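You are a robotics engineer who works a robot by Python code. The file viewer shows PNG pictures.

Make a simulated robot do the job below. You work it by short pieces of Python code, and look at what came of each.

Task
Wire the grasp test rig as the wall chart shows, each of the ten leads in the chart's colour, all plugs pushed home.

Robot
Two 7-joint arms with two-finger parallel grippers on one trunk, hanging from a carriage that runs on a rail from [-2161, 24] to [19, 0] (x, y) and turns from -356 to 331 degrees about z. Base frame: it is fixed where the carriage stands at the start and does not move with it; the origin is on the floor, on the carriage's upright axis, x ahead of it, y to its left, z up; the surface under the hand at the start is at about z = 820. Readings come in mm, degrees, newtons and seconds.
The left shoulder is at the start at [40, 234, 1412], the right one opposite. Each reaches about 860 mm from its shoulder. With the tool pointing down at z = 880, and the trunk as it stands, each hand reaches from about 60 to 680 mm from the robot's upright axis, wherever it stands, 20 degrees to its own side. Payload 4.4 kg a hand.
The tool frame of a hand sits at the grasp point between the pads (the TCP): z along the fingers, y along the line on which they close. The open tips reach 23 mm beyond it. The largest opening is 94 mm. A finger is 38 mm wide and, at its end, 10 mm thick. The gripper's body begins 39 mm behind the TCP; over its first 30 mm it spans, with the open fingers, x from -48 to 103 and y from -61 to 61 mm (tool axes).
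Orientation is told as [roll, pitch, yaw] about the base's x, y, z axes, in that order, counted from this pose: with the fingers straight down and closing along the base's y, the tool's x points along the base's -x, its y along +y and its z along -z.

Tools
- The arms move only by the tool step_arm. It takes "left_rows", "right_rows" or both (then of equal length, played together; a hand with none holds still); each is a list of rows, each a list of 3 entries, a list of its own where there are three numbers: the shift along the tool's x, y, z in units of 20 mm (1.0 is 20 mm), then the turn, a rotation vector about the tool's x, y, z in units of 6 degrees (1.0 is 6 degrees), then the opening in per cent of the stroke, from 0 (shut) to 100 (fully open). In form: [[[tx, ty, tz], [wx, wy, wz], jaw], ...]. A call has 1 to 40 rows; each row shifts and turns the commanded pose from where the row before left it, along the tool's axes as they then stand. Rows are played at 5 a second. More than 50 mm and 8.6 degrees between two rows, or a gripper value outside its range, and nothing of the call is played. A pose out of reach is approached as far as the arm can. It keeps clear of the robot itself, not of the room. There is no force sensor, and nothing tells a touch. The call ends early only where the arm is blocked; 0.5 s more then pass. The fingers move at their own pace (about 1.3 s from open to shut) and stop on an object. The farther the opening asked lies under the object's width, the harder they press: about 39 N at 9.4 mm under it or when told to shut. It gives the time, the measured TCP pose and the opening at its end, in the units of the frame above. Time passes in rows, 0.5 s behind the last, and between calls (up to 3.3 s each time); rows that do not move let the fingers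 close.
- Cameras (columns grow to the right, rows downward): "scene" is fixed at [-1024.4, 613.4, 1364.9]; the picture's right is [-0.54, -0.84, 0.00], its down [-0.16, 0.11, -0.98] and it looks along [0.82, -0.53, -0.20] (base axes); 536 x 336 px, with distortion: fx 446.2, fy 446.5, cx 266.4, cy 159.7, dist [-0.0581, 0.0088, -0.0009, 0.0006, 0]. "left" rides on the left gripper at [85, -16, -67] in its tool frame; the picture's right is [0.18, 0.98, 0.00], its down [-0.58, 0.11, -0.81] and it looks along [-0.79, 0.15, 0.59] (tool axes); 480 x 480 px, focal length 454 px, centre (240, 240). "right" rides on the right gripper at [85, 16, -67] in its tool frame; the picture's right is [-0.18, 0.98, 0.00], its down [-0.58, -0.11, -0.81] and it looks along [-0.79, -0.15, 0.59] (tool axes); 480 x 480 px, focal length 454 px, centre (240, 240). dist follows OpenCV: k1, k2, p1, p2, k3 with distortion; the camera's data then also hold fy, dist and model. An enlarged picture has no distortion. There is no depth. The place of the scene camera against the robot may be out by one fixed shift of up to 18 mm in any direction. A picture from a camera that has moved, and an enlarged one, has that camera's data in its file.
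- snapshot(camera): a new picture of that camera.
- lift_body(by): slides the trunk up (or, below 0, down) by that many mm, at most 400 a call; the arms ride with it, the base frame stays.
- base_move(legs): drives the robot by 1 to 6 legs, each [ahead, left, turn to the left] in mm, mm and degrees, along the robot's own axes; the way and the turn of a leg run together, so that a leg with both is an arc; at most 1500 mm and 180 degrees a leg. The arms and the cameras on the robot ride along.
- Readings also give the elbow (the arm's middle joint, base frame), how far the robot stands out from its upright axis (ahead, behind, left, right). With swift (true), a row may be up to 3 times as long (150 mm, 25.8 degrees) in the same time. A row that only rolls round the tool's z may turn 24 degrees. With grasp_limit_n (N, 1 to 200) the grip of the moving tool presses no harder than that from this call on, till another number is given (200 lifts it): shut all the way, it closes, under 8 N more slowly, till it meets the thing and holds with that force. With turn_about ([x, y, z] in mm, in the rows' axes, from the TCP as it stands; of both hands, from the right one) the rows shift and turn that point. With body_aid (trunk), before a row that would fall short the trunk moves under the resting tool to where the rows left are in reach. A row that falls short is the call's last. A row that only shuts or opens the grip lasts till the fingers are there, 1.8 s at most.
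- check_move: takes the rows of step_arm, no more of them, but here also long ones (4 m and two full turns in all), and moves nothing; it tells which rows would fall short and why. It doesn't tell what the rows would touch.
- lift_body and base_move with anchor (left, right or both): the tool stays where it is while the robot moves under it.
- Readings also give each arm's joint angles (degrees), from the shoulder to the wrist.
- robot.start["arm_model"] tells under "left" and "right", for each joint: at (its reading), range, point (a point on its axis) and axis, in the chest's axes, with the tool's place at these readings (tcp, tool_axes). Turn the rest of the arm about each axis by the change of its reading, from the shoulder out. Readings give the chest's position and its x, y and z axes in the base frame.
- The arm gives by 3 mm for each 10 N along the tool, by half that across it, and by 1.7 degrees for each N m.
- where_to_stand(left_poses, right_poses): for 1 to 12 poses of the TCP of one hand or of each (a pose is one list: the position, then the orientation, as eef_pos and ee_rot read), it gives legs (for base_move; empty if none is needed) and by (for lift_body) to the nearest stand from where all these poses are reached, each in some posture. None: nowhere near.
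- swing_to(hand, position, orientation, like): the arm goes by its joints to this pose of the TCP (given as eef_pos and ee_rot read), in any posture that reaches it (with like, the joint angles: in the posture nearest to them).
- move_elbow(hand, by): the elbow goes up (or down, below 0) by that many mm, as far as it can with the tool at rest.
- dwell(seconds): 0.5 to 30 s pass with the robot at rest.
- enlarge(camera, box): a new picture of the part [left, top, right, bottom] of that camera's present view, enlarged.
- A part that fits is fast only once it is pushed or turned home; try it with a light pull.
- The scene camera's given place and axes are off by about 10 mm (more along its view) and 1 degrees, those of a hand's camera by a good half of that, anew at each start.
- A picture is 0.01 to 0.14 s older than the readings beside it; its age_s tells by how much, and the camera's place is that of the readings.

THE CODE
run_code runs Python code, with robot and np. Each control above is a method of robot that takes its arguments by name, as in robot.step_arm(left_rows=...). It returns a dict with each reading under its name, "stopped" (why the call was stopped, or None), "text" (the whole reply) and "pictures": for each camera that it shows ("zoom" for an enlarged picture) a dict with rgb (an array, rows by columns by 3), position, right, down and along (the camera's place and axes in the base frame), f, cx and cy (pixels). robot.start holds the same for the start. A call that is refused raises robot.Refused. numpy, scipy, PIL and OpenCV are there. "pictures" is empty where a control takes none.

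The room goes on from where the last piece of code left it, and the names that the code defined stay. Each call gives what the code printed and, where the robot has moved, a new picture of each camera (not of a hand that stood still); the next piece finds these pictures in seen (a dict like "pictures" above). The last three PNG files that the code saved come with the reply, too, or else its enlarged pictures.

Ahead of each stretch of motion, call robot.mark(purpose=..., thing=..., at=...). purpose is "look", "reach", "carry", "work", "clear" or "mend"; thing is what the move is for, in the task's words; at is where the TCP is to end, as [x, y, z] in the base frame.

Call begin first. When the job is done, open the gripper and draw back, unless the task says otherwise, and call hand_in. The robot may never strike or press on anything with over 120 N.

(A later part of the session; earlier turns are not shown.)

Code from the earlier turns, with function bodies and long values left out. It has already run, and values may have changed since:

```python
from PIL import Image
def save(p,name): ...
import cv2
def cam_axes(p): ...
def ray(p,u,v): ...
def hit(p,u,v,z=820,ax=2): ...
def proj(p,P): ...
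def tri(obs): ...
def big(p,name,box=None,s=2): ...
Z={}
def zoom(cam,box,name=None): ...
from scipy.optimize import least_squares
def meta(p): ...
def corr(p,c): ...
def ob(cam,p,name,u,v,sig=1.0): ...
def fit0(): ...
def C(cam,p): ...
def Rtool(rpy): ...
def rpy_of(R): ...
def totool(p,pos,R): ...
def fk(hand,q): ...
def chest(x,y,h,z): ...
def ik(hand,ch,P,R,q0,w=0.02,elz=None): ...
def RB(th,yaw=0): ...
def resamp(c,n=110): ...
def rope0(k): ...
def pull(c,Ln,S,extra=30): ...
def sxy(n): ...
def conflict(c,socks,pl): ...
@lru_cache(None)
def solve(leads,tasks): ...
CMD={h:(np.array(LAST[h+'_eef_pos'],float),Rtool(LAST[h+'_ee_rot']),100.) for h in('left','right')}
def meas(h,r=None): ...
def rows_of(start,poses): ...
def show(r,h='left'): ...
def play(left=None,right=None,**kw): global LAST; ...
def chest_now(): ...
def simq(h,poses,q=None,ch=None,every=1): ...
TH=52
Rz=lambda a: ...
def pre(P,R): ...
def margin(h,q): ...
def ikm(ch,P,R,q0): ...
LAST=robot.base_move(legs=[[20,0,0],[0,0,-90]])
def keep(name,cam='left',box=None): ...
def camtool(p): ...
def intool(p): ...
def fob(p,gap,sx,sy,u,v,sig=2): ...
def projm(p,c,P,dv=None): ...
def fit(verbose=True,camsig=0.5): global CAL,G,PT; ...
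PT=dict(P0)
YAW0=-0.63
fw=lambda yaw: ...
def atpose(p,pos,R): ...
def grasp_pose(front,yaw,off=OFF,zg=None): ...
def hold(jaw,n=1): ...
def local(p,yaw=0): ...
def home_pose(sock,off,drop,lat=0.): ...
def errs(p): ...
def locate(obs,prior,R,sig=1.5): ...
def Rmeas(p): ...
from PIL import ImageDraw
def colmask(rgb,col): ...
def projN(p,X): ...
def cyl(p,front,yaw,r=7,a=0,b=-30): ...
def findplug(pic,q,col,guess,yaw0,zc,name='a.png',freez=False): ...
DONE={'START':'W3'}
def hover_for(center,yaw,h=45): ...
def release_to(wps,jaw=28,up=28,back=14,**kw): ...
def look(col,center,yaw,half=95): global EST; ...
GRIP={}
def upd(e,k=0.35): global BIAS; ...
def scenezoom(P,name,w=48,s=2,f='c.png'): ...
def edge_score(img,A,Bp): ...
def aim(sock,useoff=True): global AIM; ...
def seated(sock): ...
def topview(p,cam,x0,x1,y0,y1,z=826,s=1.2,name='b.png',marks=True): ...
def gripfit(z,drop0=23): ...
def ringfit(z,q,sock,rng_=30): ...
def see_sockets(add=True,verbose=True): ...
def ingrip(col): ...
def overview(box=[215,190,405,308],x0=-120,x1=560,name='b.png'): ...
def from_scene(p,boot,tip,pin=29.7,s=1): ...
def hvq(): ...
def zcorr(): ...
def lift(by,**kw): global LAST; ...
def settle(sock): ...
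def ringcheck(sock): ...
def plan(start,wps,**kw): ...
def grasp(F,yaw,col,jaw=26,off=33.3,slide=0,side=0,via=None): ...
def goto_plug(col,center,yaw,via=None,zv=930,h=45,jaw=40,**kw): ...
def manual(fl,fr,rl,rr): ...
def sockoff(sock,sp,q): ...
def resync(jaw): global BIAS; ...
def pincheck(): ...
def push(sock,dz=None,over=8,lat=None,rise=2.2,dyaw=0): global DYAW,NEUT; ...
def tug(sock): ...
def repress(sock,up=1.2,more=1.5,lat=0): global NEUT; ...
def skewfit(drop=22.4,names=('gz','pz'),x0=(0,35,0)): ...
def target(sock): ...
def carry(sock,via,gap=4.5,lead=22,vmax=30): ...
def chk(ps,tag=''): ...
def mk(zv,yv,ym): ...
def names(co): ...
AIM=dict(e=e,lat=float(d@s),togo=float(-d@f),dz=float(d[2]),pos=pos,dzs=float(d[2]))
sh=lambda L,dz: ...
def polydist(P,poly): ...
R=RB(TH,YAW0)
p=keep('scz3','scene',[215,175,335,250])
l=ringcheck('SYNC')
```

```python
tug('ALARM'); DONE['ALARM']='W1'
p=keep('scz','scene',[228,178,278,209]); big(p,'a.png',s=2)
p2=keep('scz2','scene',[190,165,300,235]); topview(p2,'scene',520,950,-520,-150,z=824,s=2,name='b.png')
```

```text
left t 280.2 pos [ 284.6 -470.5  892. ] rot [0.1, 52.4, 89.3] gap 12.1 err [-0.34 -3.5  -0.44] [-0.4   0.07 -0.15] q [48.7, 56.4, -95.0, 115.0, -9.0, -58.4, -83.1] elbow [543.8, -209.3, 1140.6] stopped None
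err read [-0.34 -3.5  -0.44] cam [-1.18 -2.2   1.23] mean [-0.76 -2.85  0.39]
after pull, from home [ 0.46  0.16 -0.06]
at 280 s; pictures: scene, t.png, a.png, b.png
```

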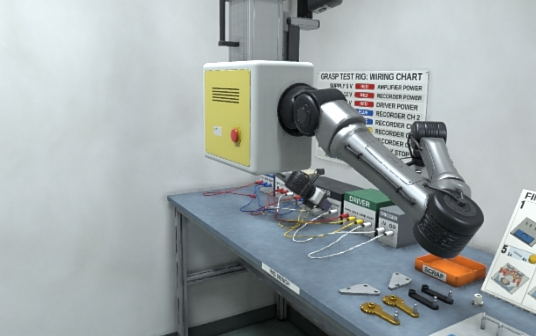

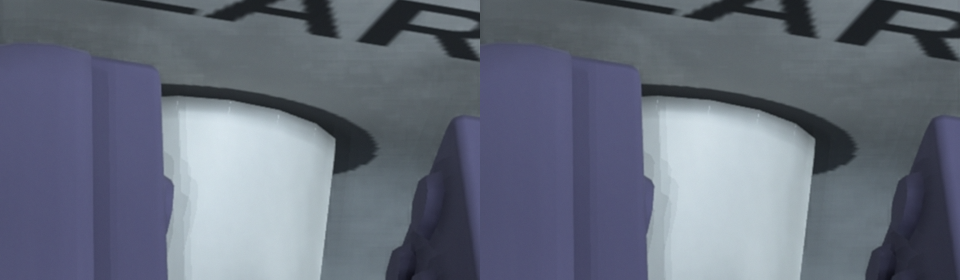

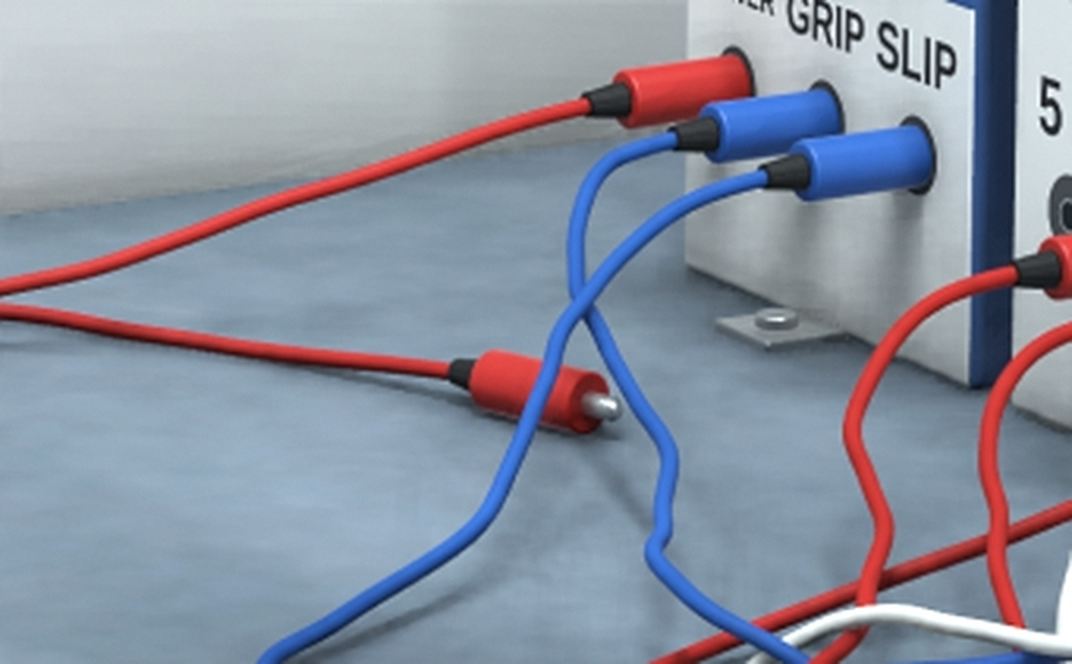

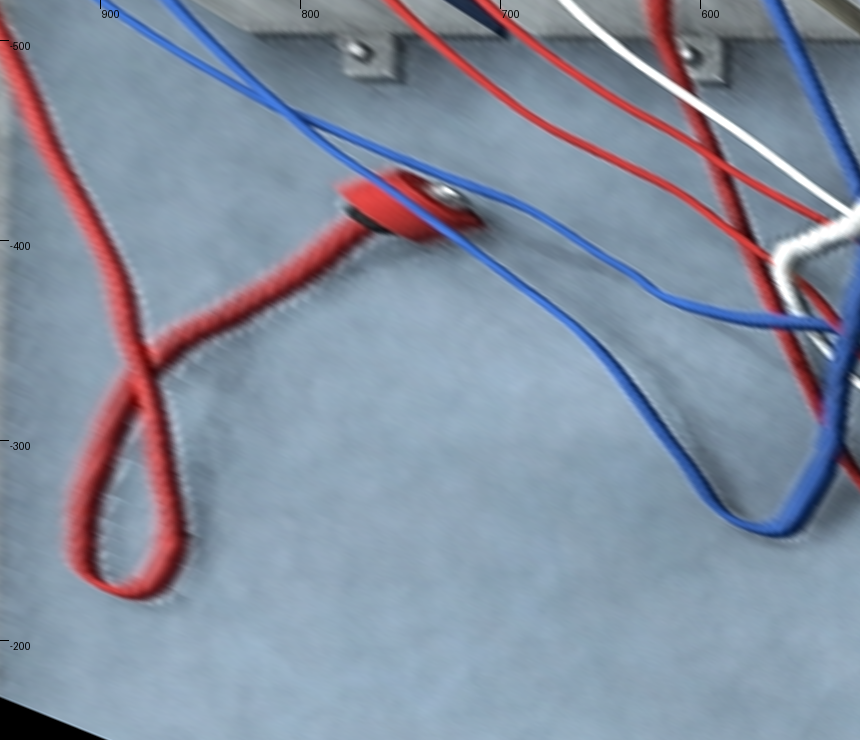

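```python
THING='red lead'
c2,yw2=from_scene(Z['scz'],(449,371),(621,410),s=2)
q=C('scene',Z['scz'])
for uv,z in [((449,371),827.3),((380,363),825.7),((300,353),824.3),((200,340),823),((50,316),822.5)]: print(hit(q,uv[0]/2,uv[1]/2,z))
G=np.array([780,-394.5,844.6]); gy=-69; RG=RB(0,gy); DROP=38
BIAS=np.array([-1.2,-1.0,0.6])
hvG=G+[0,0,62]
wps=[(np.array([420,-415,965.]),RB(48,-4),22,40,60),(np.array([660,-385,975.]),RB(22,-38),22,40,60),(hvG+[0,0,DROP]-BIAS,RG,22,32)]
ps=release_to(wps,acc=10,jaw=26)
tail=[(G+[0,0,DROP+30],RG,22),(G+[0,0,DROP],RG,22)]+[(p+[0,0,DROP],R_,j) for p,R_,j in plan((G,RG,1),[(G+[10,35,5],RB(0,-48),1,20,25),(np.array([772,-295,851.]),RB(3,-14),1,26,30),(np.array([752,-240,848.]),RB(8,6),1,26)],vmax=26)]
print(len(ps),len(tail)); ok=chk((ps+tail)[:40]); simq('left',ps+tail,every=3)
```

```text
centre [ 735.33 -410.13  827.3 ] yaw -71.0 len 50.4
[ 758.97 -401.99  827.3 ]
[ 777.95 -394.96  825.7 ]
[ 799.19 -386.14  824.3 ]
[ 824.92 -374.31  823.  ]
[ 862.78 -355.52  822.5 ]
22 15
 37 left hand would fall short: row 19, 20, 21, 23, 24 (row 19: joint 1 at its end (1 is at the shoulder); short by 16.0 mm and 5.0 degrees; another posture of the arm reache
0 [ 285. -467.  892.] [ 49.  57. -95. 115.  -9. -59. -83.] 0.0 [ 547. -210. 1141.]
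3 [ 297. -450.  924.] [ 50.  62. -95. 122.  -7. -60. -85.] 0.0 [ 566. -194. 1163.]
6 [ 397. -422.  956.] [ 53.  79. -96. 125.  -1. -43. -91.] 0.0 [ 613. -116. 1234.]
9 [ 512. -404.  969.] [  56.   92.  -93.  113.   54.  -20. -155.] 0.2 [ 625.  -54. 1283.]
12 [ 628. -390.  973.] [ -52.  128.  -26.   91.   47.   29. -133.] 0.0 [ 554. -228. 1410.]
15 [ 699. -388.  964.] [ -65.  132.  -28.   73.   37.   42. -132.] 0.0 [ 539. -266. 1372.]
18 [ 755. -392.  951.] [ -65.  115.   -0.   62.  -27.   43. -106.] 11.6 [ 591. -192. 1334.]
21 [ 781. -394.  944.] [ -65.  114.    0.   61.  -34.   41. -108.] 26.8 [ 592. -190. 1333.]
24 [ 781. -392.  883.] [ -65.  111.    0.   68.  -41.   31. -101.] 63.3 [ 600. -173. 1325.]
27 [ 787. -364.  887.] [-65. 109.   0.  67. -41.  33. -87.] 50.7 [ 605. -161. 1319.]
30 [ 780. -325.  888.] [-65. 106.   0.  67. -40.  34. -70.] 28.2 [ 611. -142. 1311.]
33 [ 766. -278.  888.] [-64. 102.  -2.  68. -37.  33. -53.] 0.0 [ 617. -119. 1301.]
36 [ 752. -240.  886.] [-45. 102. -27.  77. -27.  22. -48.] 0.0 [ 619. -104. 1324.]
at 280 s; pictures: scene
```

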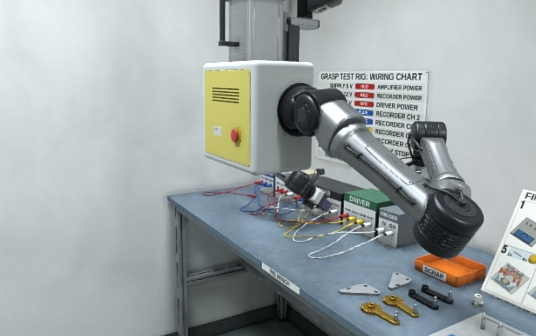

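```python
ch=chest_now(); cW,RW=ch
def fkw(q):
    p,r,pts=fk('left',q); return RW@p+cW,RW@r,pts@RW.T+cW
for j3 in(-20,-40,-60,-80,-100):
    q0=np.array([30,80,j3,40,-10,50,-140.])
    qq,e,pts=ik('left',ch,hvG+[0,0,DROP],RG,q0,w=0.02); q2,e2,_=ik('left',ch,G+[0,0,DROP],RG,qq,w=0.02); print(j3,qq.round(0),round(e,1),pts[3].round(0),'|',q2.round(0),round(e2,1))
def trial(wps,tag,show_=False):
    ps=release_to(wps,acc=10,jaw=26); t=[(G+[0,0,DROP+30],RG,22),(G+[0,0,DROP],RG,22)]
    ok=chk((ps+t)[:40],tag)
    if show_: simq('left',ps+t,every=2)
    return ps
for (x1,z1,y1,th1,yw1) in[(600,1000,-400,52,0),(640,1000,-400,45,0),(620,980,-400,40,5),(660,1010,-400,45,-8),(640,980,-400,35,0)]:
    trial([(np.array([420,-415,960.]),RB(52,0),22,40,60),(np.array([x1,y1,z1*1.]),RB(th1,yw1),22,40,50),(np.array([740,-392,975.]),RB(12,-30),22,32,40),(hvG+[0,0,DROP]-BIAS,RG,22,32)],str((x1,z1,y1,th1,yw1)),show_=(x1==620))
```

```text
-20 [ 42.  73. -56.  48. -91.  72. -98.] 0.0 [ 601. -140. 1208.] | [  41.   65.  -56.   36.  -91.   67. -105.] 0.0
-40 [ 48.  74. -67.  48. -86.  70. -98.] 0.0 [ 602. -143. 1217.] | [  45.   66.  -67.   36.  -84.   65. -105.] 0.0
-60 [ 55.  75. -79.  48. -81.  67. -99.] 0.0 [ 603. -147. 1227.] | [  49.   67.  -78.   36.  -77.   63. -105.] 0.0
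-80 [ 63.  75. -91.  48. -76.  65. -99.] 0.0 [ 604. -152. 1237.] | [  55.   67.  -90.   36.  -70.   61. -106.] 0.0
-100 [  72.   74. -106.   48.  -70.   62. -100.] 0.0 [ 603. -158. 1248.] | [  61.   67. -103.   36.  -61.   58. -107.] 0.0
(600, 1000, -400, 52, 0) 31 every row is in reach
(640, 1000, -400, 45, 0) 31 left hand would fall short: row 24, 25, 26, 27, 28, 30, 31 (row 24: joint 1 at its end (1 is at the shoulder); short by 5.0 mm and 4.0 degrees; another posture of the arm
(620, 980, -400, 40, 5) 31 left hand would fall short: row 24, 25, 26, 27, 30, 31 (row 24: joint 1 at its end (1 is at the shoulder); short by 6.0 mm and 4.0 degrees; another posture of the arm rea
0 [ 285. -467.  892.] [ 49.  57. -95. 115.  -9. -59. -83.] 0.0 [ 547. -210. 1141.]
2 [ 285. -458.  910.] [ 49.  58. -95. 119.  -8. -60. -84.] 0.0 [ 554. -205. 1150.]
4 [ 326. -441.  933.] [ 50.  67. -95. 124.  -7. -57. -84.] 0.0 [ 582. -172. 1181.]
6 [ 399. -422.  953.] [ 51.  78. -95. 125.  -8. -46. -84.] 0.0 [ 611. -117. 1227.]
8 [ 475. -411.  965.] [ 52.  88. -94. 121.  -1. -34. -88.] 0.0 [ 623.  -73. 1266.]
10 [ 552. -405.  973.] [  52.   93.  -91.  113.   18.  -23. -105.] 0.1 [ 626.  -46. 1289.]
12 [ 623. -400.  978.] [  47.   95.  -84.  103.   54.  -17. -140.] 0.2 [ 626.  -37. 1301.]
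14 [ 654. -398.  978.] [ -24.  105.  -26.   97.   89.   -7. -171.] 10.8 [ 616.  -96. 1360.]
16 [ 686. -396.  977.] [ -58.  133.  -32.   85.   66.   32. -128.] 0.2 [ 537. -258. 1401.]
18 [ 718. -394.  976.] [ -65.  134.  -33.   74.   51.   40. -119.] 0.0 [ 532. -274. 1377.]
20 [ 743. -393.  970.] [ -65.  125.  -20.   64.   16.   41. -103.] 0.1 [ 562. -239. 1358.]
22 [ 755. -393.  963.] [-65. 115.  -1.  60. -20.  44. -93.] 2.6 [ 590. -194. 1334.]
24 [ 767. -393.  955.] [-65. 114.   0.  60. -27.  43. -99.] 14.1 [ 592. -191. 1333.]
26 [ 778. -393.  947.] [ -65.  114.    0.   61.  -32.   42. -106.] 23.7 [ 592. -191. 1333.]
28 [ 781. -394.  944.] [ -65.  114.    0.   61.  -34.   41. -108.] 26.8 [ 592. -190. 1333.]
30 [ 780. -394.  883.] [ -65.  111.    0.   68.  -41.   31. -102.] 64.6 [ 599. -175. 1326.]
(660, 1010, -400, 45, -8) 31 every row is in reach
(640, 980, -400, 35, 0) 30 left hand would fall short: row 23, 24, 25, 26, 27, 29, 30 (row 23: joint 1 at its end (1 is at the shoulder); short by 5.0 mm and 4.0 degrees; another posture of the arm
at 280 s; pictures: scene
```

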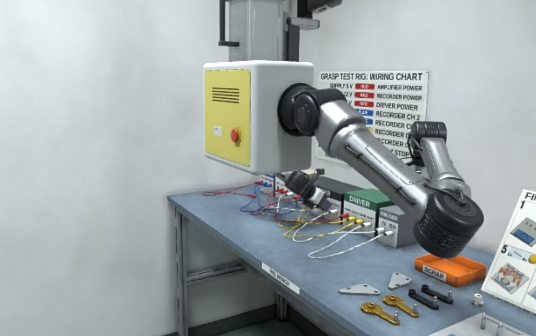

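```python
p1,R1_,_=CMD['left']; A=p1+[0,0,28]-14*fw(YAW0); Bp=hvG+[0,0,DROP]-BIAS
qa,_,_=ik('left',ch,A,R1_,np.array(LAST['left_joint angles']),w=0.02)
qb,_,_=ik('left',ch,Bp,RG,np.array([52,74,-78,48,-82,67,-99.]),w=0.02)
print(qa.round(0),qb.round(0))
ctrl=np.array([A,[430,-400,985],[680,-385,990],Bp]); wps=[]
for t in np.linspace(0,1,9)[1:]:
    P=(1-t)**3*ctrl[0]+3*t*(1-t)**2*ctrl[1]+3*t*t*(1-t)*ctrl[2]+t**3*ctrl[3]; qt=qa+(qb-qa)*t
    def res(a):
        qq=np.r_[a[0],a[1],qt[2],a[2],qt[4:]]; return fkw(qq)[0]-P
    s_=least_squares(res,qt[[0,1,3]]); qq=np.r_[s_.x[0],s_.x[1],qt[2],s_.x[2],qt[4:]]; Pp,Rr,pts=fkw(qq)
    if t==1: Rr=RG
    low=min((P+Rr@np.array([x_,y_,z_]))[2] for x_,y_,z_ in[(19,20,23),(-19,20,23),(19,-20,23),(-19,-20,23)]+[(a,b,c_) for a in(-48,103) for b in(-61,61) for c_ in(-39,-69)])
    fr=min((P+Rr@np.array([x_,y_,z_]))[1] for x_,y_,z_ in[(19,20,23),(-19,20,23),(19,-20,23),(-19,-20,23)]+[(a,b,c_) for a in(-48,103) for b in(-61,61) for c_ in(-39,-69)])
    print(round(t,2),P.round(0),qq.round(0),'tool z',Rr[:,2].round(2),'x',Rr[:,0].round(2),'low %.0f front %.0f'%(low,fr),pts[3].round(0)); wps.append((P,Rr,22,40,30))
ps=release_to(wps,acc=10,jaw=26); t_=[(G+[0,0,DROP+30],RG,22),(G+[0,0,DROP],RG,22)]
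print(len(ps)); chk((ps+t_+tail[2:])[:40]); simq('left',ps+t_+tail[2:],every=2)
```

```text
[ 50.  60. -95. 121.  -7. -62. -85.] [ 54.  74. -77.  48. -82.  68. -99.]
0.12 [ 344. -435.  942.] [ 47.  72. -93. 123. -16. -45. -87.] tool z [-0.12 -0.82 -0.55] x [-0.13 -0.54  0.83] low 913 front -469 [ 597. -143. 1196.]
0.25 [ 410. -420.  958.] [ 45.  83. -90. 121. -26. -29. -88.] tool z [-0.19 -0.82 -0.53] x [-0.31 -0.46  0.83] low 926 front -456 [ 618.  -93. 1240.]
0.38 [ 479. -409.  968.] [ 44.  90. -88. 115. -35. -13. -90.] tool z [-0.24 -0.78 -0.57] x [-0.52 -0.4   0.76] low 935 front -448 [ 625.  -59. 1275.]
0.5 [ 550. -400.  974.] [ 45.  94. -86. 106. -44.   3. -92.] tool z [-0.24 -0.7  -0.67] x [-0.71 -0.34  0.62] low 938 front -446 [ 626.  -41. 1295.]
0.62 [ 618. -395.  974.] [ 46.  95. -84.  96. -54.  19. -94.] tool z [-0.21 -0.59 -0.78] x [-0.84 -0.3   0.45] low 939 front -448 [ 626.  -40. 1298.]
0.75 [ 681. -392.  969.] [ 48.  92. -81.  83. -63.  35. -95.] tool z [-0.14 -0.43 -0.89] x [-0.92 -0.28  0.28] low 936 front -456 [ 625.  -56. 1286.]
0.88 [ 737. -391.  959.] [ 51.  85. -79.  69. -72.  52. -97.] tool z [-0.06 -0.23 -0.97] x [-0.95 -0.28  0.12] low 930 front -468 [ 621.  -89. 1262.]
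1.0 [ 781. -394.  944.] [ 54.  74. -77.  48. -82.  68. -99.] tool z [ 0.  0. -1.] x [-0.93 -0.36  0.  ] low 921 front -487 [ 603. -146. 1225.]
21
 36 every row is in reach
0 [ 285. -467.  892.] [ 49.  57. -95. 115.  -9. -59. -83.] 0.0 [ 547. -210. 1141.]
2 [ 285. -459.  909.] [ 49.  58. -95. 119.  -8. -60. -84.] 0.0 [ 554. -205. 1149.]
4 [ 323. -441.  934.] [ 50.  68. -96. 123. -13. -51. -86.] 0.0 [ 585. -166. 1184.]
6 [ 395. -423.  954.] [ 50.  80. -96. 122. -24. -33. -87.] 0.0 [ 614. -107. 1234.]
8 [ 469. -411.  967.] [ 51.  89. -95. 116. -33. -16. -91.] 0.0 [ 624.  -64. 1271.]
10 [ 539. -402.  973.] [ 42.  94. -84. 108. -38.   1. -97.] 0.3 [ 626.  -44. 1294.]
12 [ 609. -395.  973.] [ 39.  95. -78.  97. -51.  17. -94.] 0.0 [ 626.  -42. 1301.]
14 [ 677. -392.  969.] [ 41.  92. -74.  84. -62.  34. -95.] 0.0 [ 625.  -55. 1288.]
16 [ 737. -392.  958.] [ 45.  85. -72.  68. -73.  52. -97.] 0.0 [ 621.  -89. 1258.]
18 [ 770. -393.  948.] [ 50.  77. -73.  54. -81.  65. -97.] 0.0 [ 610. -128. 1232.]
20 [ 781. -394.  944.] [ 52.  74. -73.  48. -83.  68. -99.] 0.0 [ 603. -145. 1223.]
22 [ 780. -394.  883.] [  47.   67.  -73.   36.  -80.   64. -105.] 0.0 [ 582. -174. 1183.]
24 [ 783. -383.  884.] [ 46.  69. -73.  38. -79.  63. -98.] 0.0 [ 588. -163. 1189.]
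26 [ 787. -364.  887.] [ 44.  72. -74.  43. -78.  61. -86.] 0.0 [ 597. -144. 1198.]
28 [ 784. -339.  888.] [ 40.  77. -75.  51. -74.  58. -70.] 0.0 [ 609. -117. 1215.]
30 [ 776. -311.  889.] [ 37.  83. -76.  59. -71.  52. -54.] 0.0 [ 618.  -90. 1237.]
32 [ 766. -278.  888.] [ 33.  88. -80.  68. -66.  43. -39.] 0.0 [ 624.  -65. 1264.]
34 [ 754. -245.  886.] [ 30.  93. -83.  76. -62.  33. -28.] 0.0 [ 626.  -45. 1290.]
35 [ 752. -240.  886.] [ 29.  94. -84.  77. -62.  31. -26.] 0.0 [ 626.  -43. 1293.]
at 280 s; pictures: scene
```

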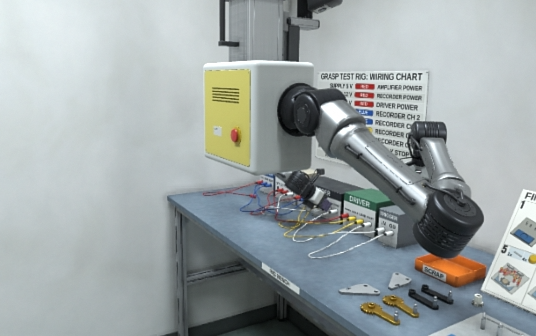

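```python
THING='red lead'
robot.mark(purpose='mend',thing='red lead, dragged under the blue leads',at=hvG.tolist())
play(left=ps)
if not LAST['stopped'] and np.linalg.norm(meas('left')[0]-CMD['left'][0])<6:
    lift(-DROP)
    p=keep('hv'); e=errs(p); EST=(e,Rmeas(p)); qh=atpose(p,CMD['left'][0]+e,Rmeas(p))
    im=Image.fromarray(np.asarray(p['rgb']).astype(np.uint8)).resize((960,960),Image.LANCZOS); d=ImageDraw.Draw(im)
    for sg in(1,-1):
        c_=[G+RG@np.array([a,sg*b,23]) for a,b in[(19,10.3),(-19,10.3),(-19,20.3),(19,20.3),(19,10.3)]]; d.line([tuple(2*proj(qh,x)) for x in c_],fill=(0,255,0))
    im.save('a.png')
    p2=keep('scz','scene',[215,178,285,222]); big(p2,'b.png',s=2)
```

```text
left t 285.9 pos [ 779.5 -395.   941.9] rot [0.1, -0.1, 20.9] gap 21.1 err [-1.7 -1.5 -2.1] [ 0.13 -0.06 -0.1 ] q [29.2, 68.0, -28.6, 47.4, -105.9, 79.0, -99.7] elbow [592.7, -136.7, 1175.5] stopped None
left t 287.0 pos [ 780.3 -394.   905. ] rot [-0.2, 0.2, 20.9] gap 21.1 err [-0.9 -0.5 -1. ] [-0.26  0.12 -0.1 ] q [29.1, 68.1, -28.5, 47.5, -105.6, 79.1, -99.7] elbow [592.3, -133.4, 1136.6] stopped None
[15.3, -1.1, 1257.2] [-396.0, 374.0] moved [  0.8   1.  -36.9]
err read [-0.9 -0.5 -1. ] cam [-1.08 -1.36  0.36] mean [-0.99 -0.93 -0.32]
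at 287 s; pictures: scene, right, left, a.png, b.png
```

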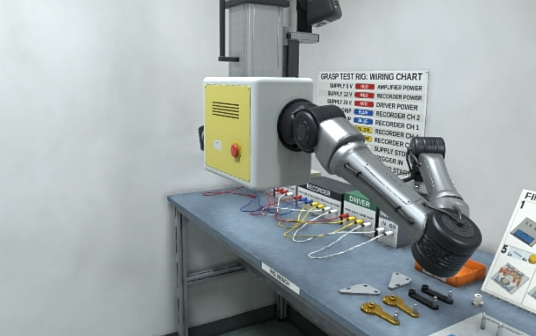

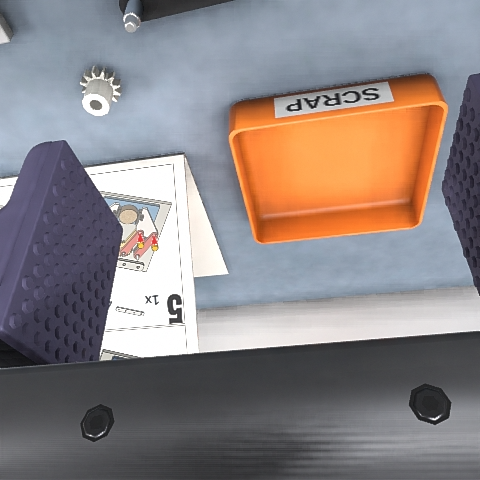

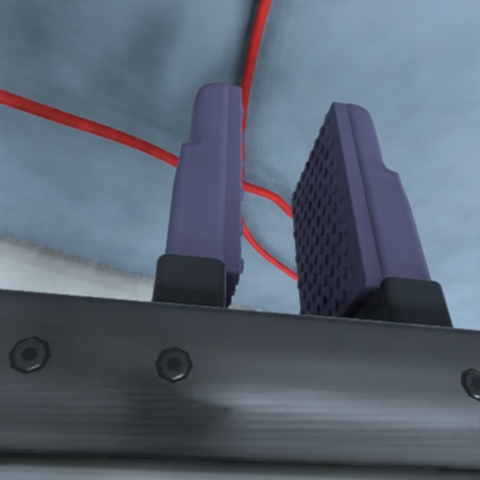

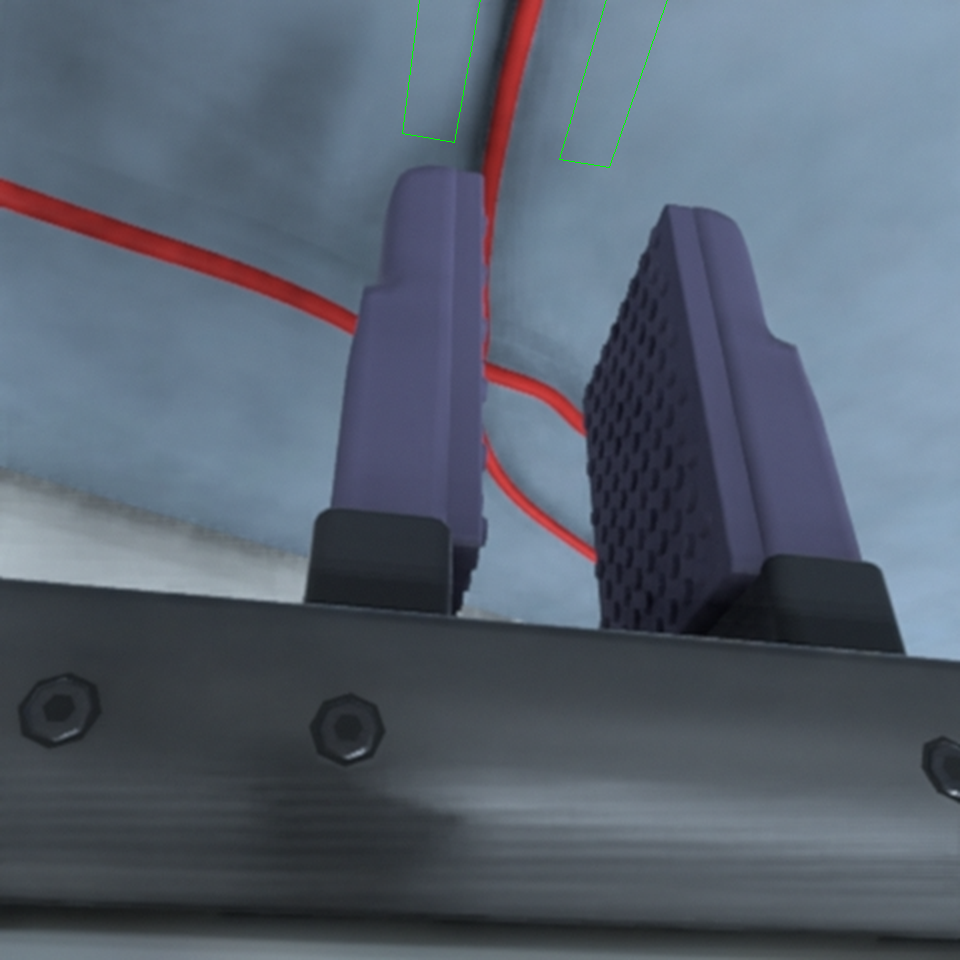

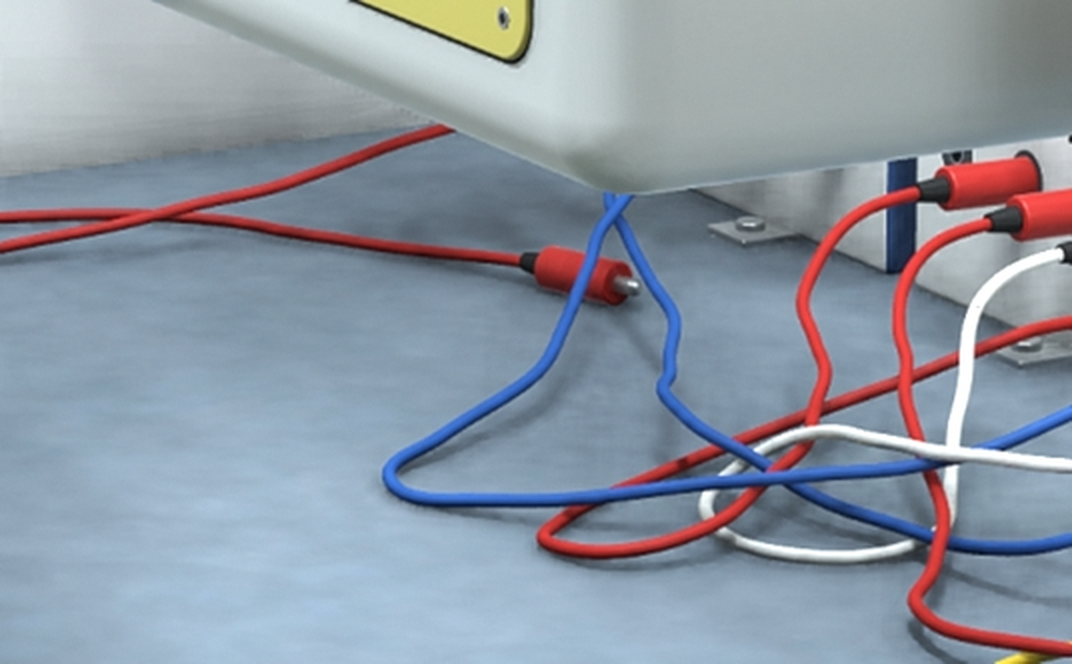

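```python
a=hit(qh,527/2,10/2,825.3); b=hit(qh,494/2,160/2,824); dirn=(a-b); dirn[2]=0; dirn/=np.linalg.norm(dirn); gy2=np.degrees(np.arctan2(dirn[0],-dirn[1])); print(a,b,gy2)
G2=a+((G-a)@dirn)*dirn; G2[2]=845.0; print(G2)
BIAS=np.array([-1.0,-0.9,0.1]); g=G2-BIAS; RG2=RB(0,-68)
down=plan(CMD['left'],[(g+[0,0,25],RG2,22,18,8),(g,RG2,22,10)],acc=8)+[(g,RG2,1)]
dragw=[(g+[9,33,4],RB(0,-48),1,16,25),(np.array([773,-295,850.]),RB(3,-14),1,22,30),(np.array([752,-240,847.5]),RB(8,6),1,22)]
drag=plan(down[-1],dragw,vmax=24,acc=7,wmax=6)
if chk(down+drag) and np.linalg.norm((G2-G)[:2])<6:
    robot.mark(purpose='mend',thing='red lead, dragged under the blue leads',at=G2.tolist())
    play(left=down)
    p=keep('tmp'); errs(p)
    p2=keep('scz','scene',[235,188,270,210]); big(p2,'b.png',s=2)
```

```text
[ 771.7  -400.67  825.3 ] [ 799.33 -389.78  824.  ] -68.47795015028377
[ 780.99 -397.01  845.  ]
 26 every row is in reach
left t 289.5 pos [ 779.7 -397.8  843.1] rot [0.0, 0.2, 22.0] gap 3.2 err [-2.29 -1.69 -1.8 ] [-0.07  0.19  0.  ] q [34.2, 60.2, -31.2, 33.3, -109.0, 73.6, -106.0] elbow [567.5, -172.8, 1106.7] stopped None
err read [-2.29 -1.69 -1.8 ] cam [-3.69 -1.2   0.87] mean [-2.99 -1.44 -0.47]
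at 290 s; pictures: scene, left, b.png
```

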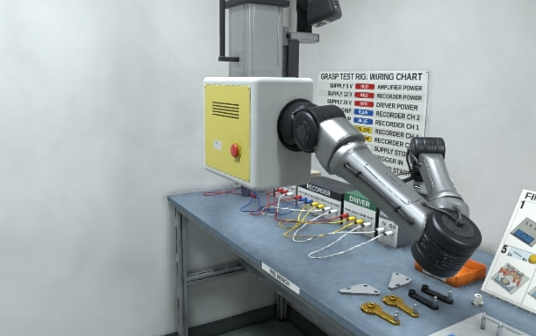

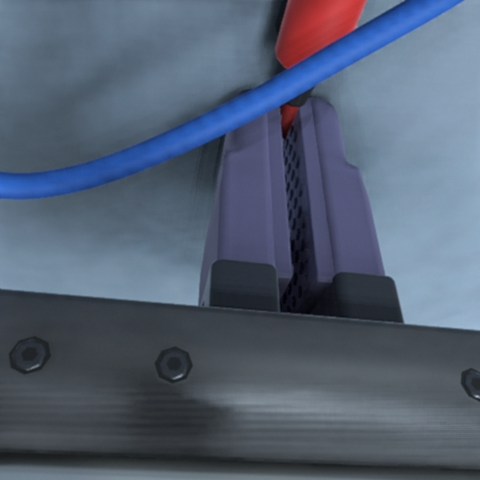

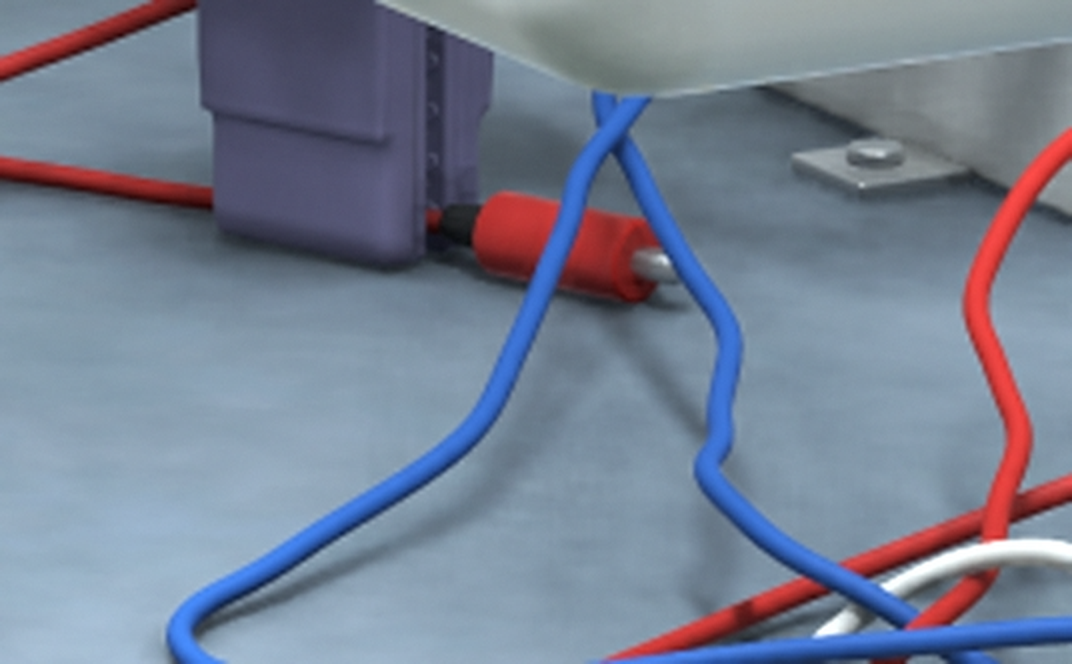

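```python
R=RB(TH,YAW0); cE=np.array([756,-284,827.3]); yE=5
hvE,hRE=hover_for(cE,yE,45); TV=PT['V5']-33*fw(YAW0)+[0,0,22.8]
rest=[(drag[-1][0]+[0,0,30],RB(20,6),26),(hvE+[0,0,4],RB(38,5),26),(hvE,hRE,26),(hvE-[0,0,45],hRE,0),(hvE+[-5,-5,20],hRE,0),(np.array([715,-330,930.]),RB(TH,2),0),(np.array([675,-400,925.]),R,0),(TV+[0,35,0],R,0),(TV+[0,13,0],R,0),(TV+[0,-8,2],R,0)]
simq('left',drag+rest,every=2); ok=chk(drag+rest); ok=chk(drag)
if ok:
    robot.mark(purpose='mend',thing='red lead, dragged under the blue leads',at=(drag[-1][0]+BIAS).tolist())
    play(left=drag)
    p2=keep('scz2','scene',[170,165,300,235]); big(p2,'a.png',s=2); topview(p2,'scene',520,950,-520,-50,z=824,s=1.6,name='b.png')
```

```text
0 [ 782. -395.  845.] [  33.   61.  -31.   35. -109.   74. -105.] 0.0 [ 570. -167. 1108.]
2 [ 785. -384.  846.] [  30.   63.  -30.   37. -107.   73.  -98.] 0.0 [ 576. -154. 1110.]
4 [ 788. -371.  848.] [  26.   65.  -28.   40. -105.   73.  -89.] 0.0 [ 582. -139. 1113.]
6 [ 788. -356.  849.] [  20.   67.  -26.   45. -102.   72.  -79.] 0.0 [ 590. -119. 1118.]
8 [ 783. -334.  849.] [ 10.  71. -23.  52. -96.  68. -65.] 0.0 [ 601.  -89. 1132.]
10 [ 778. -313.  850.] [ -1.  76. -20.  58. -90.  63. -53.] 0.0 [ 610.  -65. 1153.]
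12 [ 770. -290.  849.] [-14.  82. -19.  65. -80.  54. -41.] 0.0 [ 619.  -51. 1187.]
14 [ 760. -260.  848.] [-25.  92. -29.  72. -60.  36. -35.] 0.1 [ 625.  -63. 1247.]
16 [ 753. -242.  848.] [-25.  97. -38.  77. -49.  27. -34.] 0.0 [ 624.  -71. 1270.]
18 [ 752. -240.  878.] [  3. 101. -67.  83. -21.  16. -60.] 0.2 [ 623.  -48. 1300.]
20 [ 754. -263.  894.] [  95.  108. -141.   83.   23.   18. -122.] 0.1 [ 612.   55. 1225.]
22 [ 749. -268.  914.] [  67.  104. -121.   86.   49.   21. -141.] 0.1 [ 619.   28. 1267.]
24 [ 675. -400.  925.] [  69.   94. -112.   90.   49.    6. -141.] 0.1 [ 625.  -36. 1245.]
26 [ 669. -462.  892.] [  67.   83. -112.   80.   60.    8. -148.] 0.1 [ 618. -102. 1217.]
27 [ 669. -483.  894.] [  72.   80. -117.   77.   55.    8. -141.] 0.1 [ 614. -121. 1216.]
 28 every row is in reach
 18 every row is in reach
left t 293.5 pos [ 750.5 -240.3  847.4] rot [0.1, 8.1, 95.8] gap 3.2 err [-1.5 -0.3 -0.1] [-0.11  0.09 -0.21] q [-33.3, 98.3, -32.0, 77.2, -42.6, 24.6, -37.4] elbow [624.0, -80.9, 1277.0] stopped None
at 294 s; pictures: scene, left, a.png, b.png
```

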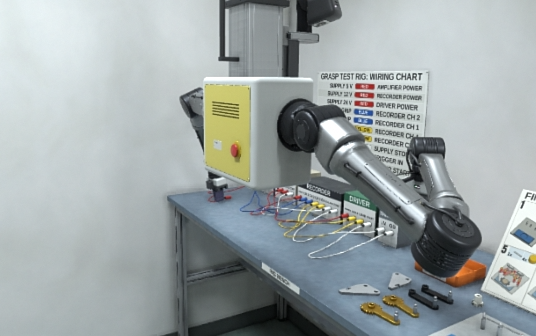

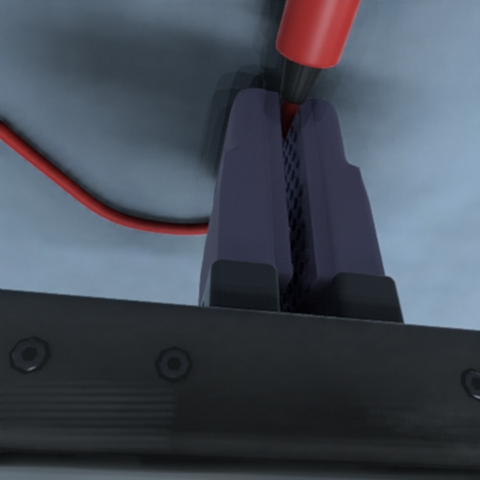

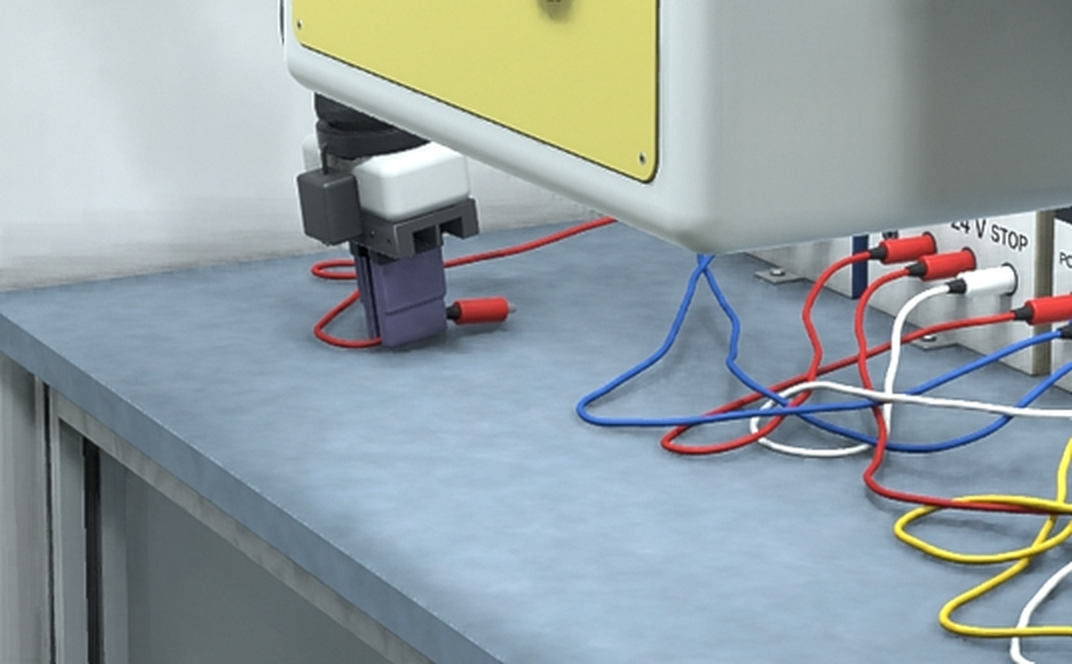

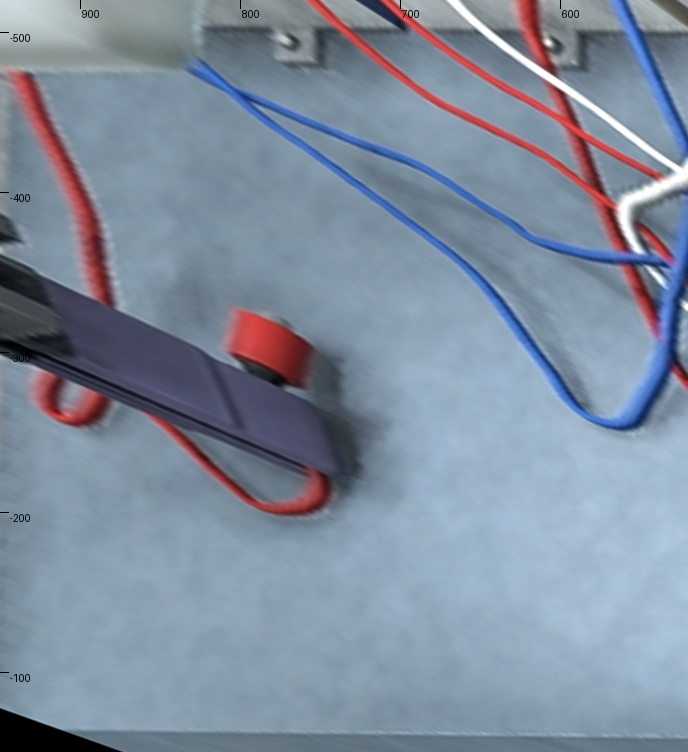

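```python
p1,R1_,_=CMD['left']; S0=p1+[0,0,-1.8]; RS=RB(2,6)
cE=np.array([755,-286,827.3]); yE=5; hvE,hRE=hover_for(cE,yE,42); hvE=hvE-BIAS
setd=[(p1+[0,0,-0.8],RB(5,6),1),(S0,RS,1),(S0,RS,30)]
up=plan((S0,RS,30),[(S0+[0,-3,30],RB(14,6),30,20,15),(hvE,hRE,30,24)],acc=10,wmax=7)
UP=38; gE=hvE-[0,0,42]
car=plan((gE,hRE,0),[(gE+[-8,-8,40],hRE,0,20,30),(np.array([690,-380,930.-UP]),RB(TH,1),0,28,40),(TV+[0,36,-UP],R,0,28,18),(TV+[0,13,-UP],R,0,12)],acc=9)
al=setd+up+[(gE+[0,0,20],hRE,30),(gE,hRE,30)]+car+[(TV+[0,-8,2-UP],R,0)]
print(len(al)); chk(al[:40]); simq('left',al,every=1)
```

```text
34
 34 every row is in reach
0 [ 752. -240.  847.] [-37.  99. -28.  76. -46.  28. -33.] 0.0 [ 622.  -85. 1274.]
1 [ 752. -240.  846.] [-42.  98. -22.  75. -50.  31. -30.] 0.0 [ 622.  -89. 1270.]
2 [ 752. -240.  846.] [-42.  98. -22.  75. -50.  31. -30.] 0.0 [ 622.  -89. 1270.]
3 [ 752. -240.  848.] [-40.  99. -24.  76. -49.  30. -31.] 0.0 [ 622.  -89. 1274.]
4 [ 752. -241.  854.] [-35. 100. -31.  77. -44.  27. -35.] 0.0 [ 622.  -88. 1283.]
5 [ 752. -242.  863.] [-28. 101. -39.  79. -37.  23. -41.] 0.0 [ 621.  -84. 1293.]
6 [ 752. -244.  871.] [-21. 102. -46.  81. -32.  21. -47.] 0.0 [ 621.  -77. 1300.]
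7 [ 752. -246.  875.] [-14. 101. -52.  82. -26.  18. -53.] 0.0 [ 622.  -68. 1302.]
8 [ 752. -247.  877.] [ -4. 101. -61.  83. -18.  16. -62.] 0.1 [ 623.  -56. 1300.]
9 [ 753. -249.  880.] [  7. 100. -70.  83.  -9.  15. -73.] 0.1 [ 624.  -44. 1296.]
10 [ 753. -251.  881.] [ 19. 100. -81.  84.   1.  14. -85.] 0.1 [ 624.  -31. 1292.]
11 [ 753. -253.  883.] [ 32. 100. -92.  84.  12.  14. -97.] 0.1 [ 624.  -19. 1285.]
12 [ 753. -256.  885.] [  43.  100. -103.   84.   23.   14. -110.] 0.1 [ 624.   -8. 1279.]
13 [ 754. -258.  887.] [  53.  100. -112.   84.   33.   16. -121.] 0.1 [ 623.    1. 1272.]
14 [ 754. -260.  888.] [  61.  101. -119.   83.   42.   18. -131.] 0.1 [ 622.    8. 1265.]
15 [ 754. -263.  890.] [  67.  101. -125.   83.   49.   21. -139.] 0.0 [ 622.   12. 1259.]
16 [ 754. -264.  891.] [  70.  101. -128.   82.   53.   24. -144.] 0.0 [ 622.   13. 1256.]
17 [ 754. -264.  891.] [  71.  101. -129.   82.   54.   24. -145.] 0.0 [ 622.   14. 1255.]
18 [ 754. -264.  869.] [  72.   97. -135.   79.   62.   28. -150.] 0.0 [ 624.   -7. 1244.]
19 [ 754. -264.  849.] [  70.   93. -139.   76.   70.   33. -154.] 0.0 [ 625.  -31. 1235.]
20 [ 753. -265.  854.] [  70.   94. -138.   77.   68.   32. -153.] 0.0 [ 625.  -26. 1237.]
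21 [ 751. -268.  866.] [  71.   96. -134.   80.   64.   28. -152.] 0.0 [ 624.  -11. 1244.]
22 [ 745. -275.  884.] [  70.   99. -129.   83.   60.   24. -150.] 0.0 [ 623.    3. 1251.]
23 [ 734. -295.  890.] [  71.   99. -127.   85.   59.   21. -149.] 0.0 [ 623.    0. 1251.]
24 [ 721. -320.  890.] [  72.   97. -126.   86.   60.   18. -151.] 0.0 [ 624.  -11. 1247.]
25 [ 708. -345.  891.] [  74.   95. -125.   86.   62.   16. -153.] 0.0 [ 625.  -24. 1243.]
26 [ 696. -370.  889.] [  75.   93. -125.   86.   66.   14. -156.] 0.0 [ 625.  -41. 1238.]
27 [ 685. -394.  881.] [  74.   89. -125.   84.   71.   14. -160.] 0.0 [ 624.  -64. 1231.]
28 [ 677. -417.  868.] [  72.   85. -125.   81.   76.   15. -162.] 0.0 [ 620.  -91. 1222.]
29 [ 671. -433.  858.] [  71.   81. -125.   79.   78.   16. -163.] 0.0 [ 616. -110. 1214.]
30 [ 669. -446.  855.] [  71.   79. -125.   77.   78.   16. -162.] 0.0 [ 613. -122. 1210.]
31 [ 669. -457.  854.] [  72.   78. -125.   75.   77.   16. -160.] 0.0 [ 611. -131. 1207.]
32 [ 669. -462.  854.] [  72.   77. -126.   74.   76.   16. -159.] 0.0 [ 610. -135. 1207.]
33 [ 669. -483.  856.] [  74.   74. -127.   71.   74.   15. -154.] 0.0 [ 604. -152. 1204.]
at 294 s; pictures: scene
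```

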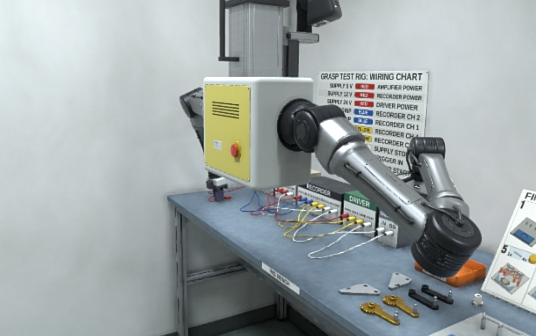

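```python
up=plan((S0,RS,30),[(S0+[0,-3,30],RB(14,6),30,24,15),(hvE,hRE,30,32)],acc=10,wmax=7)
if chk(setd+up):
    robot.mark(purpose='mend',thing='red lead, set down in the open',at=(S0+BIAS).tolist())
    play(left=setd)
    p=keep('scz','scene',[210,188,250,213]); big(p,'b.png',s=2)
    qs=C('scene',p); m=cv2.morphologyEx(colmask(np.asarray(p['rgb']).astype(np.uint8),'R'),cv2.MORPH_OPEN,np.ones((27,27),np.uint8)); vs,us=np.nonzero(m); cS=hit(qs,us.mean(),vs.mean(),827.3); print('plug centre (scene)',cS)
    if np.linalg.norm(cS-cE)<25:
        cE=cS; hvE,hRE=hover_for(cE,yE,42); hvE=hvE-BIAS
        up=plan(CMD['left'],[(S0+[0,-3,30],RB(14,6),30,24,15),(hvE,hRE,30,32)],acc=10,wmax=7)
        robot.mark(purpose='reach',thing=THING,at=(hvE+BIAS).tolist())
        play(left=up); F,yw=look('R',cE,yE)
```

```text
16 every row is in reach
left t 295.2 pos [ 750.5 -241.   845.8] rot [0.2, 2.3, 95.8] gap 28.0 err [-1.5 -1.   0.1] [-0.32  0.17 -0.21] q [-41.7, 97.7, -21.3, 75.4, -52.2, 31.4, -28.9] elbow [624.1, -86.9, 1269.5] stopped None
plug centre (scene) [ 736.36 -284.32  827.3 ]
left t 298.1 pos [ 733.5 -263.7  890.2] rot [0.3, 51.9, 95.3] gap 28.0 err [-2.06 -0.9  -1.  ] [0.08 0.19 0.06] q [71.7, 102.2, -129.0, 86.8, 59.3, 22.1, -151.2] elbow [619.5, 24.5, 1260.4] stopped None
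err read [-2.06 -0.9  -1.  ] cam [-1.61 -0.77 -1.04] mean [-1.84 -0.84 -1.02]
plug front [ 707.37 -284.78  827.3 ] yaw -62.3 grow -0.18 inl 0.57
at 298 s; pictures: scene, left, b.png, a.png
```

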